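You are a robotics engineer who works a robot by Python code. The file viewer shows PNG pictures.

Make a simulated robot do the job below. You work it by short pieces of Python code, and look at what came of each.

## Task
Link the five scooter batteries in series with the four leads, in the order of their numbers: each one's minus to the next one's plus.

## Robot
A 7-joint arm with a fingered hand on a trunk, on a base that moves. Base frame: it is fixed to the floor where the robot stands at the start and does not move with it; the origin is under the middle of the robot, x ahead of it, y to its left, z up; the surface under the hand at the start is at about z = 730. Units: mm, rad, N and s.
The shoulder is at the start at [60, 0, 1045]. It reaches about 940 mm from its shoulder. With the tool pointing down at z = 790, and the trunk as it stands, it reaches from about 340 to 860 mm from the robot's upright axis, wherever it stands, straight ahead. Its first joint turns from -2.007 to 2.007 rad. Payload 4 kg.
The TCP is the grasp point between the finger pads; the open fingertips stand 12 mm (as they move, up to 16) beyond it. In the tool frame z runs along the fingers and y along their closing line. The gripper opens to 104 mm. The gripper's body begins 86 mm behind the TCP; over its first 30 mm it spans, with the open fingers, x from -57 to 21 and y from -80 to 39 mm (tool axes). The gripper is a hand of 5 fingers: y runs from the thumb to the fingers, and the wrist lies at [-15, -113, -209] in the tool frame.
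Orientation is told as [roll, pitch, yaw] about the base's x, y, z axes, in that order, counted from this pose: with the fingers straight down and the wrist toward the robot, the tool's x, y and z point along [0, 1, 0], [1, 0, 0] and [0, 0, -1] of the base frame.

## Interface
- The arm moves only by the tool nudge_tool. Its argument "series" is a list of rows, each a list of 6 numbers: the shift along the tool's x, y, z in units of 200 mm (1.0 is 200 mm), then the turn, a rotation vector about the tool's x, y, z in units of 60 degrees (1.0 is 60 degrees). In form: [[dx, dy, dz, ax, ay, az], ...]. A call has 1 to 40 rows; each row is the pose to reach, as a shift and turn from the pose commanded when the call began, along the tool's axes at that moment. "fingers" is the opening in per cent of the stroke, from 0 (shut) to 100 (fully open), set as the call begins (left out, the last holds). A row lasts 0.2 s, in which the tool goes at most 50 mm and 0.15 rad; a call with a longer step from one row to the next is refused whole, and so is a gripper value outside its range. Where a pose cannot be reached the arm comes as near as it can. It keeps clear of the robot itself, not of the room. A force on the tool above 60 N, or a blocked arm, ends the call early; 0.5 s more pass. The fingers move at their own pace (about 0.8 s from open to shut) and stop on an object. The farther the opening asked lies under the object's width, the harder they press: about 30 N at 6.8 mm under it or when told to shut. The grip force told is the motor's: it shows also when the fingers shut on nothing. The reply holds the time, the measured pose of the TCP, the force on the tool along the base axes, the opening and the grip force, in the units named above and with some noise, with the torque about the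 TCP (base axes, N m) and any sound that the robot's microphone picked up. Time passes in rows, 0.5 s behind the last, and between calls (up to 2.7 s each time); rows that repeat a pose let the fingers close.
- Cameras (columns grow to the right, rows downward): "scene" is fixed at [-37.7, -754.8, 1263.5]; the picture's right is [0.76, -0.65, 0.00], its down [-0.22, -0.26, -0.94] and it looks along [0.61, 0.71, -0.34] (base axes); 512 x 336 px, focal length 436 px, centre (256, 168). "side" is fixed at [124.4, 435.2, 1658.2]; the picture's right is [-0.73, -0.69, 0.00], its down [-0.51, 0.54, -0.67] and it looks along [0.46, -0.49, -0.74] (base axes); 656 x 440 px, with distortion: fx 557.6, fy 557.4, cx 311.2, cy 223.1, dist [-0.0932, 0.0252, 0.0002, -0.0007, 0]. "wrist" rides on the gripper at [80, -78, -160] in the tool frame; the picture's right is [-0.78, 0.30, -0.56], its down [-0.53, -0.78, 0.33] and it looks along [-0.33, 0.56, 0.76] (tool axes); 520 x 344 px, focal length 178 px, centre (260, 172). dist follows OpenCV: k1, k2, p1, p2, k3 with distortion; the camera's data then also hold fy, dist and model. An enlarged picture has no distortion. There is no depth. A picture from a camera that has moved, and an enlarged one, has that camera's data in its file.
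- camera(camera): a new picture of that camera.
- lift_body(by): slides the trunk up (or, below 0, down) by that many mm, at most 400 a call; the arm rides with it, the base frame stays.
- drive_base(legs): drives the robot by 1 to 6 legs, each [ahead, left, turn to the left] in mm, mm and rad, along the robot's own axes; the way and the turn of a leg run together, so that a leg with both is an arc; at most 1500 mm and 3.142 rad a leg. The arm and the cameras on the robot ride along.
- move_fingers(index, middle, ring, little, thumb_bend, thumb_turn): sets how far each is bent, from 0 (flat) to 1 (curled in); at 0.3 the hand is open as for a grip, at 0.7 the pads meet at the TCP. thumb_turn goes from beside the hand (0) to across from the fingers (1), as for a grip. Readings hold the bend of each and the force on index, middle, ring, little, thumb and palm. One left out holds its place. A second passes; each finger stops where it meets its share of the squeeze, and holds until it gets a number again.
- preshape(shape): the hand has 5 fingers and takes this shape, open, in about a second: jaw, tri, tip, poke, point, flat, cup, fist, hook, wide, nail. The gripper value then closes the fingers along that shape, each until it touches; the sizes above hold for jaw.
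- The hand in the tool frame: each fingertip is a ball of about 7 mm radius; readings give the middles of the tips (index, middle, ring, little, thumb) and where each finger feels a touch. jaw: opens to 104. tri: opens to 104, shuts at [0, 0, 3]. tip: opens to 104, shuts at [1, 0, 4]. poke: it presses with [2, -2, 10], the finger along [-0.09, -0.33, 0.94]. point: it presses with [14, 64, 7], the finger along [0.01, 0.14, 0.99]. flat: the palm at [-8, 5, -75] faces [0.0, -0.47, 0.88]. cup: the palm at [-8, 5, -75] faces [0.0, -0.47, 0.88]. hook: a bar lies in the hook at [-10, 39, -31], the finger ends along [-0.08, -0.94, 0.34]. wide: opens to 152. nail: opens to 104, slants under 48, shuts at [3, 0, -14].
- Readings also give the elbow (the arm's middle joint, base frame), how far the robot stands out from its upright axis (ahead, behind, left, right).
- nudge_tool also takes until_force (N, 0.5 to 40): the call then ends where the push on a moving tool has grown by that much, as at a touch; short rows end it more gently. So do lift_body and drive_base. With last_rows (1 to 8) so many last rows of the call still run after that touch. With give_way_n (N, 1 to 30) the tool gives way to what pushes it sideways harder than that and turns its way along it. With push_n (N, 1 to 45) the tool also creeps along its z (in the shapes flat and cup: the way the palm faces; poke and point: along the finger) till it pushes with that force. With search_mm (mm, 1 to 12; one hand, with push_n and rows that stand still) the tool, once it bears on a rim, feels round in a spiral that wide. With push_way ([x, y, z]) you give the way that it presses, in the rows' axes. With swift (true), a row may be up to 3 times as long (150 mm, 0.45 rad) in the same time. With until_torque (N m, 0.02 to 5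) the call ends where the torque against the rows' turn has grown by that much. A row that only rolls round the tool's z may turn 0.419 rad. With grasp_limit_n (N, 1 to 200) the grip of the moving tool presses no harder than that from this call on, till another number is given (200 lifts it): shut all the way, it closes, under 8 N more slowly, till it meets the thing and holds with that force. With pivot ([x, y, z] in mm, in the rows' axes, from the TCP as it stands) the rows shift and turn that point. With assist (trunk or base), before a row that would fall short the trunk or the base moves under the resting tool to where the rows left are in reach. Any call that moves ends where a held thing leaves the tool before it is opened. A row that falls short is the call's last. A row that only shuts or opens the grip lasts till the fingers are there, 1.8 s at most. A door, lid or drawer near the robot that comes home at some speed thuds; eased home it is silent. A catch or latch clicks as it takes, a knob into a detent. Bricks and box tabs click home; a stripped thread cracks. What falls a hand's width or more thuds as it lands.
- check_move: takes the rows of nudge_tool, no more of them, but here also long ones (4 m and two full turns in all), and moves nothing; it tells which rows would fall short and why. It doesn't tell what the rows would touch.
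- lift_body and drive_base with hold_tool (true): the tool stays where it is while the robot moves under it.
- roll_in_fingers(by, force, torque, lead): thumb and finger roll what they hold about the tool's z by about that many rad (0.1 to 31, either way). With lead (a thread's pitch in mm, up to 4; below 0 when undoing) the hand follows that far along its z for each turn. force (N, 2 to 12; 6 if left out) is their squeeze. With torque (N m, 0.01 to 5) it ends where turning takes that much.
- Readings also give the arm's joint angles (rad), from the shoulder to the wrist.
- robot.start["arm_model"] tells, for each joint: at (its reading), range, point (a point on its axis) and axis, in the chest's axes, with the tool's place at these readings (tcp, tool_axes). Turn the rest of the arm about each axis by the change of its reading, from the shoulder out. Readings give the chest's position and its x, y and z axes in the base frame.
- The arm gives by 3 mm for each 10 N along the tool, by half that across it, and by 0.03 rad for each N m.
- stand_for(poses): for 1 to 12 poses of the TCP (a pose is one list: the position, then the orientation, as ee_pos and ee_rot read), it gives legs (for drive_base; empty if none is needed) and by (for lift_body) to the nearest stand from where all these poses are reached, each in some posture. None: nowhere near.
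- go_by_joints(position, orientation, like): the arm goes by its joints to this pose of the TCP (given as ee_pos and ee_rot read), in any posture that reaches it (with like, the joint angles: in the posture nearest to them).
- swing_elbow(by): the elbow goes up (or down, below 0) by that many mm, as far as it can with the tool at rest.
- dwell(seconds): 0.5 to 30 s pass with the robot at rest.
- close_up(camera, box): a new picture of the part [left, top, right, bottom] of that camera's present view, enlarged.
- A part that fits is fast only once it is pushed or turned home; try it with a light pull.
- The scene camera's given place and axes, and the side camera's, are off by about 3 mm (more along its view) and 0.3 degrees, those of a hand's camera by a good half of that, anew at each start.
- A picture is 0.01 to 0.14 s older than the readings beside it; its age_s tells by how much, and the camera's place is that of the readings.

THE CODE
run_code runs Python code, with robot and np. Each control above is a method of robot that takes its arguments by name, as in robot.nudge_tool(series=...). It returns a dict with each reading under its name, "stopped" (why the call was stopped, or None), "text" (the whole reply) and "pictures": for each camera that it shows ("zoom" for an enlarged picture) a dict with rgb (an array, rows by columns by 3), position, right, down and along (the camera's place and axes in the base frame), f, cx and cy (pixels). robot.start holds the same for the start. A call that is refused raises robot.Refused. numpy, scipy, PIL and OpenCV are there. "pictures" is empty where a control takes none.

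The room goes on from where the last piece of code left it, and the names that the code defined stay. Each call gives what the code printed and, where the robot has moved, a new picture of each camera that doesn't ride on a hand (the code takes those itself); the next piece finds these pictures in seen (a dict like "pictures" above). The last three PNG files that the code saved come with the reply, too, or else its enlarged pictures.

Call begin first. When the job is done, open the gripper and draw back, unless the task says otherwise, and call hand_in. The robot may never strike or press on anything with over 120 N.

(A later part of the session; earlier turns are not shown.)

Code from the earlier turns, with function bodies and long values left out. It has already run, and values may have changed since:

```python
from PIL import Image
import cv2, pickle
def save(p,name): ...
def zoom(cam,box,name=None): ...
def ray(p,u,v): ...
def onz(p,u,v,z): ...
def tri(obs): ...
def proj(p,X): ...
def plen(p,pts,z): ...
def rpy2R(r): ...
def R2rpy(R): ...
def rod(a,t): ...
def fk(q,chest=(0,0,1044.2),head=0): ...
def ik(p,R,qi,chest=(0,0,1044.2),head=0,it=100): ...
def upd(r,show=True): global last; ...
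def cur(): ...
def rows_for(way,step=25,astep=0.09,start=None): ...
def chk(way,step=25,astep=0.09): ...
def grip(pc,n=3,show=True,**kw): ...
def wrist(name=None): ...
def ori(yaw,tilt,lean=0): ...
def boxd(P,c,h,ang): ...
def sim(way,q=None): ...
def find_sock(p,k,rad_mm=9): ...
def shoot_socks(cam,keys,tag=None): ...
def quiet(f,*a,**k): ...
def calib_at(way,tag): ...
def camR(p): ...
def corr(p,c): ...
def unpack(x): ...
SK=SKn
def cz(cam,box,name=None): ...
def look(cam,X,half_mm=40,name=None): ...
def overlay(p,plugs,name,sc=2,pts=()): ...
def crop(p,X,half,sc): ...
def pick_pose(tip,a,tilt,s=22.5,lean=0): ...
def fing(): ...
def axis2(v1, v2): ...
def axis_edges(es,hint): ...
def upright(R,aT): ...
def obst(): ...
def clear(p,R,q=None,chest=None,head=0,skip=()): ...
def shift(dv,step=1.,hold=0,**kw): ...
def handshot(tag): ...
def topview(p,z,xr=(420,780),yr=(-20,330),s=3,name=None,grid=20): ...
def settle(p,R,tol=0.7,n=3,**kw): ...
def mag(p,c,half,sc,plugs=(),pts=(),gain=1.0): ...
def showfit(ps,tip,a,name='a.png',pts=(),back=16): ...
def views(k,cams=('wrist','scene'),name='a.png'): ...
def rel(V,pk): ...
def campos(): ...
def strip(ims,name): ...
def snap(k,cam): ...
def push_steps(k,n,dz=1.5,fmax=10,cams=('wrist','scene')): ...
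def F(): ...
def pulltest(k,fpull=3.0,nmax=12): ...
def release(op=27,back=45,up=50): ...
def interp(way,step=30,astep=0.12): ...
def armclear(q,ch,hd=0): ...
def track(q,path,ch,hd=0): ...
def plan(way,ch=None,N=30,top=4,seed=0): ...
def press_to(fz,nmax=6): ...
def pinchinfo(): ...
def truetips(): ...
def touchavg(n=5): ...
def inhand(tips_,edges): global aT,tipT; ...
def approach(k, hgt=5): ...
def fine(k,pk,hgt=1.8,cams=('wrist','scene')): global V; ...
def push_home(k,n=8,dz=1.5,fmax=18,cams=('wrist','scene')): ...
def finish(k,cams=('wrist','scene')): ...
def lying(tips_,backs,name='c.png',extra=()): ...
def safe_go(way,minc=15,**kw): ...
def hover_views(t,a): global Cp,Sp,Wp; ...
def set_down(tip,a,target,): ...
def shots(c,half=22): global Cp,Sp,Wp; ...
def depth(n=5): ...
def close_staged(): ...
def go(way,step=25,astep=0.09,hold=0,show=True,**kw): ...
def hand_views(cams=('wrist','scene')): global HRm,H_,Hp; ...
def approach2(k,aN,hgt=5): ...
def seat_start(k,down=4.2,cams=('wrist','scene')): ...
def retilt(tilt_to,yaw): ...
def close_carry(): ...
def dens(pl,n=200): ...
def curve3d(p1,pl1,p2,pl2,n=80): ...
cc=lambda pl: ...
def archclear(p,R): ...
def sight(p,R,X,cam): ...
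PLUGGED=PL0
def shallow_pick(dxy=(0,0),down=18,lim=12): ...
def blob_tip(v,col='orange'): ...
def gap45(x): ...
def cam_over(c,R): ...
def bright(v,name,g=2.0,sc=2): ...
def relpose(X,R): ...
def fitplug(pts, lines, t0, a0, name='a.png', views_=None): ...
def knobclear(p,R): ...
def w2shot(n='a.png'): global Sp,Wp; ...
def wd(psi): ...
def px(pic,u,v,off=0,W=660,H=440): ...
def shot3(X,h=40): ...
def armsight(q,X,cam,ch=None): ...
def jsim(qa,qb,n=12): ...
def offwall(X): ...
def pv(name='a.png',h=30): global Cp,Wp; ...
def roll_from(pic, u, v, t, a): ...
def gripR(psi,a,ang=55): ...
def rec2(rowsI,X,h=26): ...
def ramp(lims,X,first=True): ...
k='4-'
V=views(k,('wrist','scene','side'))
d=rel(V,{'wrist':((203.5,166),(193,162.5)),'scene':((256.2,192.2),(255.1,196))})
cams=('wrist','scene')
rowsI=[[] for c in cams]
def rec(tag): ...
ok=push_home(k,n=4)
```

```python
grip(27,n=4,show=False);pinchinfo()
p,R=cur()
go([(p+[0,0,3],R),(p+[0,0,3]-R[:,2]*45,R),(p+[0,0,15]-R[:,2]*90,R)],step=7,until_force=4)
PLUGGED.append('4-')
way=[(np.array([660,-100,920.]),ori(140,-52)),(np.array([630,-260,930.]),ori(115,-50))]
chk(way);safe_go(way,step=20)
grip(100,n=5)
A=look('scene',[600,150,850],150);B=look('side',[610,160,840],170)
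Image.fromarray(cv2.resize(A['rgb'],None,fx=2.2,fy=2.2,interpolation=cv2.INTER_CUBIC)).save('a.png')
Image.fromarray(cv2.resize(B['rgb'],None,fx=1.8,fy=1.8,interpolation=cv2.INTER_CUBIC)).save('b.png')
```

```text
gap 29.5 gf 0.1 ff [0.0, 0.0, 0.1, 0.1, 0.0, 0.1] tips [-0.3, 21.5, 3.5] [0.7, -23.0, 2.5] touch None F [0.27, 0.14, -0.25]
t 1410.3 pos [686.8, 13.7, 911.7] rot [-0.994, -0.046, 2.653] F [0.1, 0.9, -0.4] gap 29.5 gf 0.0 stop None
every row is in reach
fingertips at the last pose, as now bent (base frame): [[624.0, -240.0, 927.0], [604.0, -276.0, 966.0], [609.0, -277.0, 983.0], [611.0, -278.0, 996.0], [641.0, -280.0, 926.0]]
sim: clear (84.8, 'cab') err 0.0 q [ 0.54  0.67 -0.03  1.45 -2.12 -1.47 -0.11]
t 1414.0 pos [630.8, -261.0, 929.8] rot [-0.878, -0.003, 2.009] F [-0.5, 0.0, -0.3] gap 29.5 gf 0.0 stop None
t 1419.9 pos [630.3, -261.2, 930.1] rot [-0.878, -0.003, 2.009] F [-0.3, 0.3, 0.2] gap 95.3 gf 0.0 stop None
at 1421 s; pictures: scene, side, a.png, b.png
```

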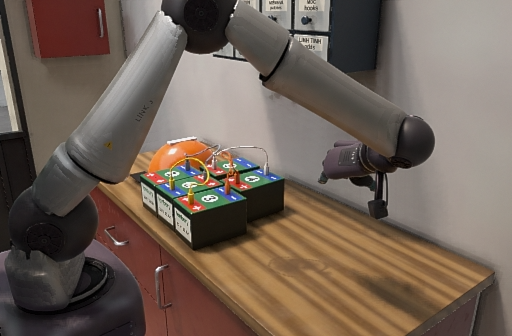

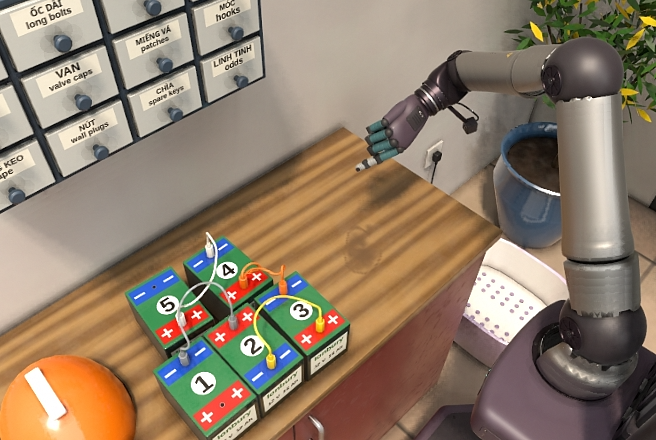

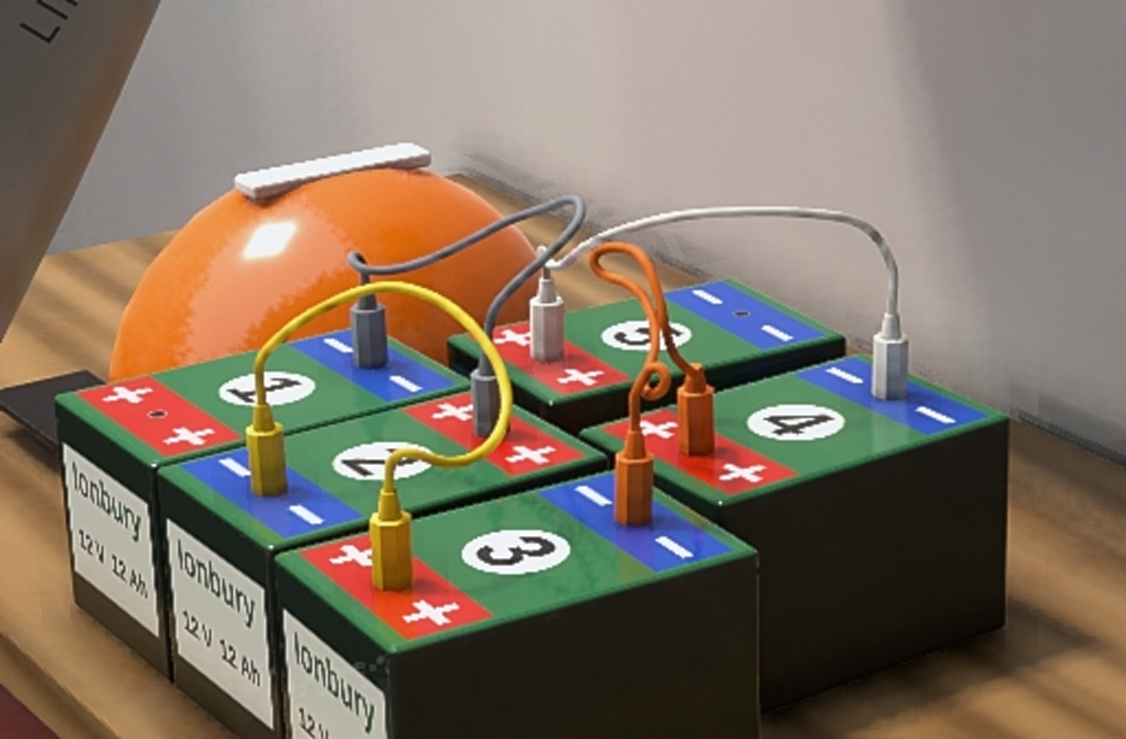

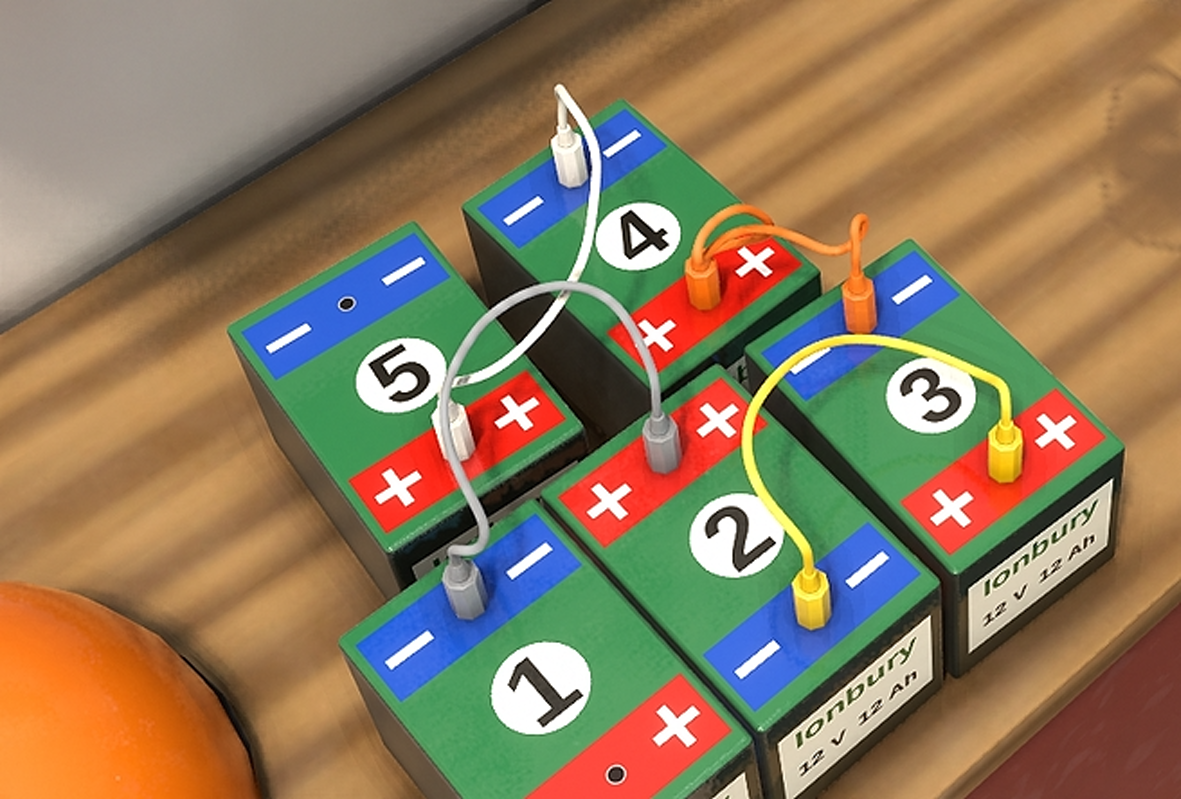

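```python
upd(robot.dwell(seconds=3))
ims=[]
for kk in ['1-','2+','2-','3+','3-','4+','4-','5+']:
    pic=look('scene',SK[kk]+[0,0,14],22);tip=SK[kk]-[0,0,9.5]
    d=(tip-pic['position'])@pic['along'];s=pic['f']/d
    im=mag(pic,proj(pic,SK[kk]+[0,0,16]),55,4,[(tip,np.array([0,0,-1.]))],[],1.0)
    im=cv2.resize(im,(400,400));cv2.putText(im,kk,(300,380),0,1.3,(255,255,255),3);ims.append(im)
Image.fromarray(np.vstack([np.hstack(ims[:4]),np.hstack(ims[4:])])).save('a.png')
s0=robot.start['pictures'];n1=robot.camera(camera='side')['pictures']['side']['rgb'];n2=robot.camera(camera='scene')['pictures']['scene']['rgb']
Image.fromarray(np.vstack([np.hstack([s0['side']['rgb'],n1]),np.hstack([cv2.resize(s0['scene']['rgb'],(656,430)),cv2.resize(n2,(656,430))])])).save('b.png')
```

```text
t 1426.5 pos [630.3, -261.2, 930.1] rot [-0.878, -0.003, 2.009] F [0.1, 0.0, 0.5] gap 95.3 gf 0.1 stop None
at 1434 s; pictures: scene, side, a.png, b.png
```

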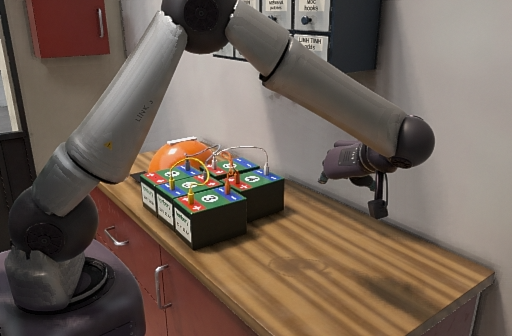

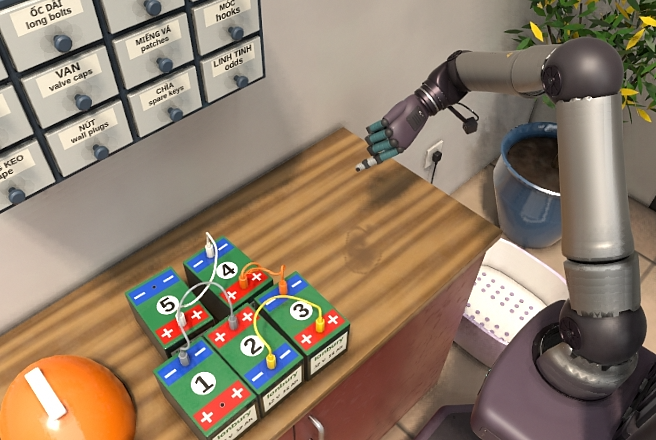

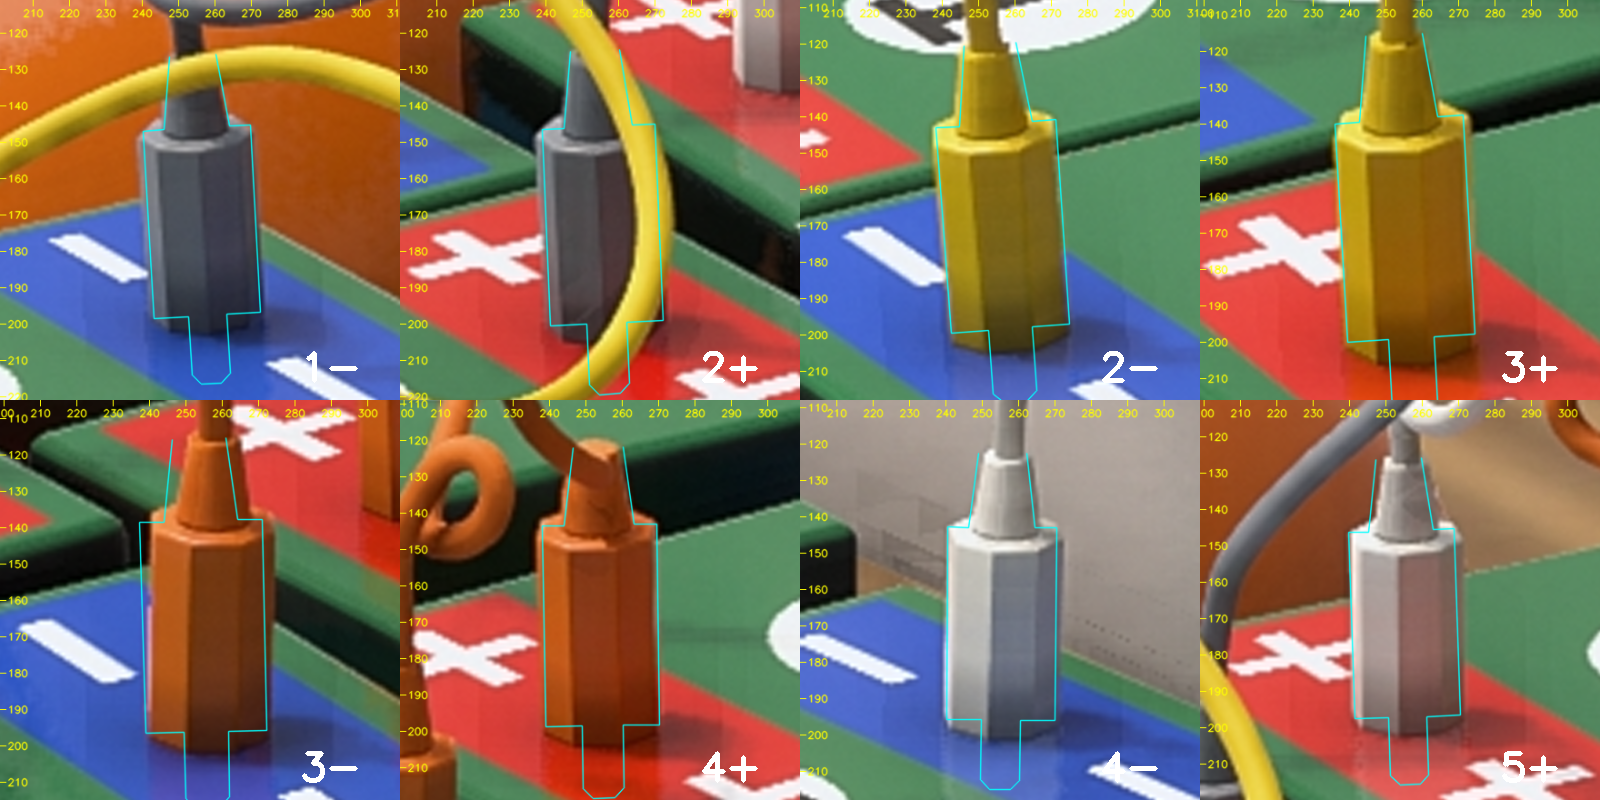

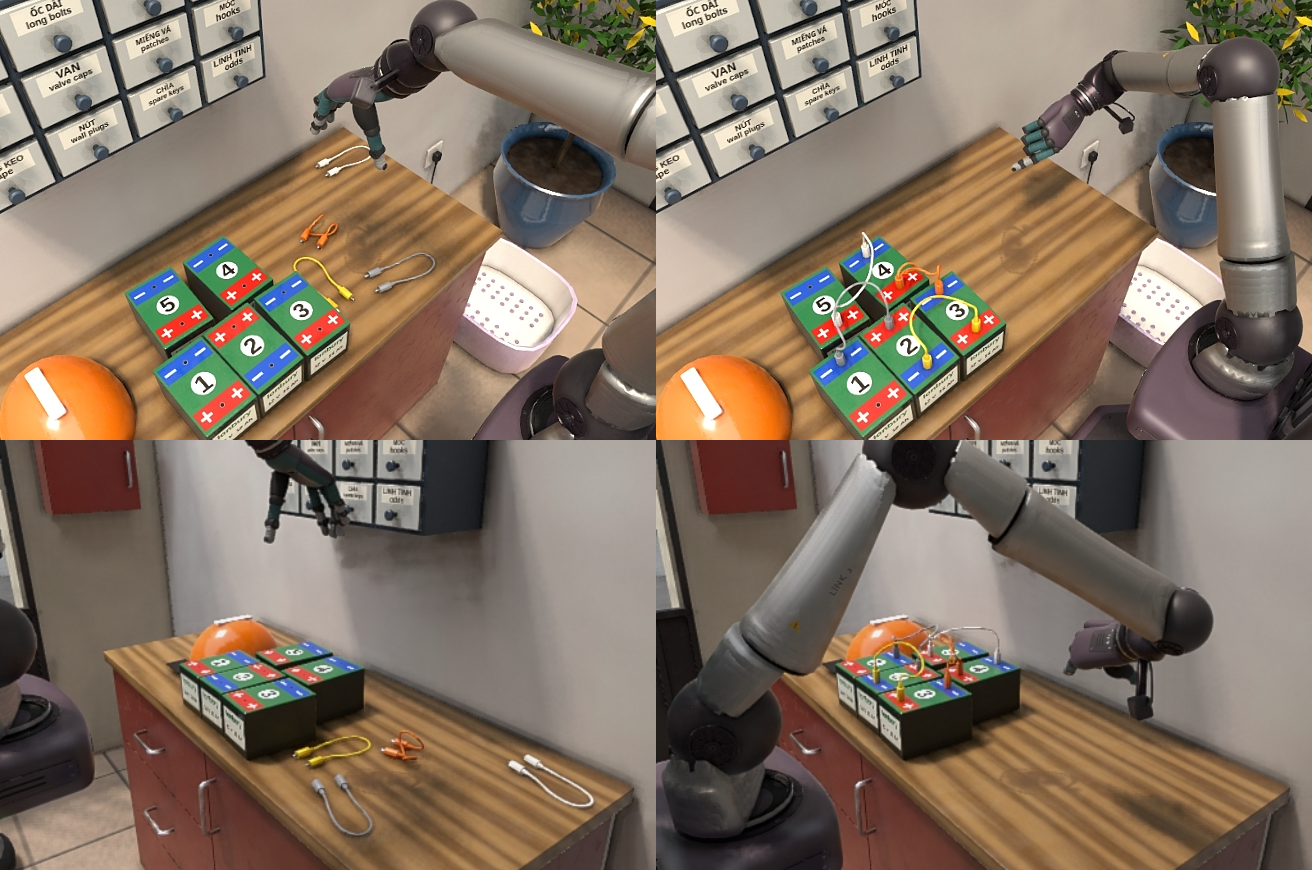

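Request:
hand_in()

```text
Handed in.
```

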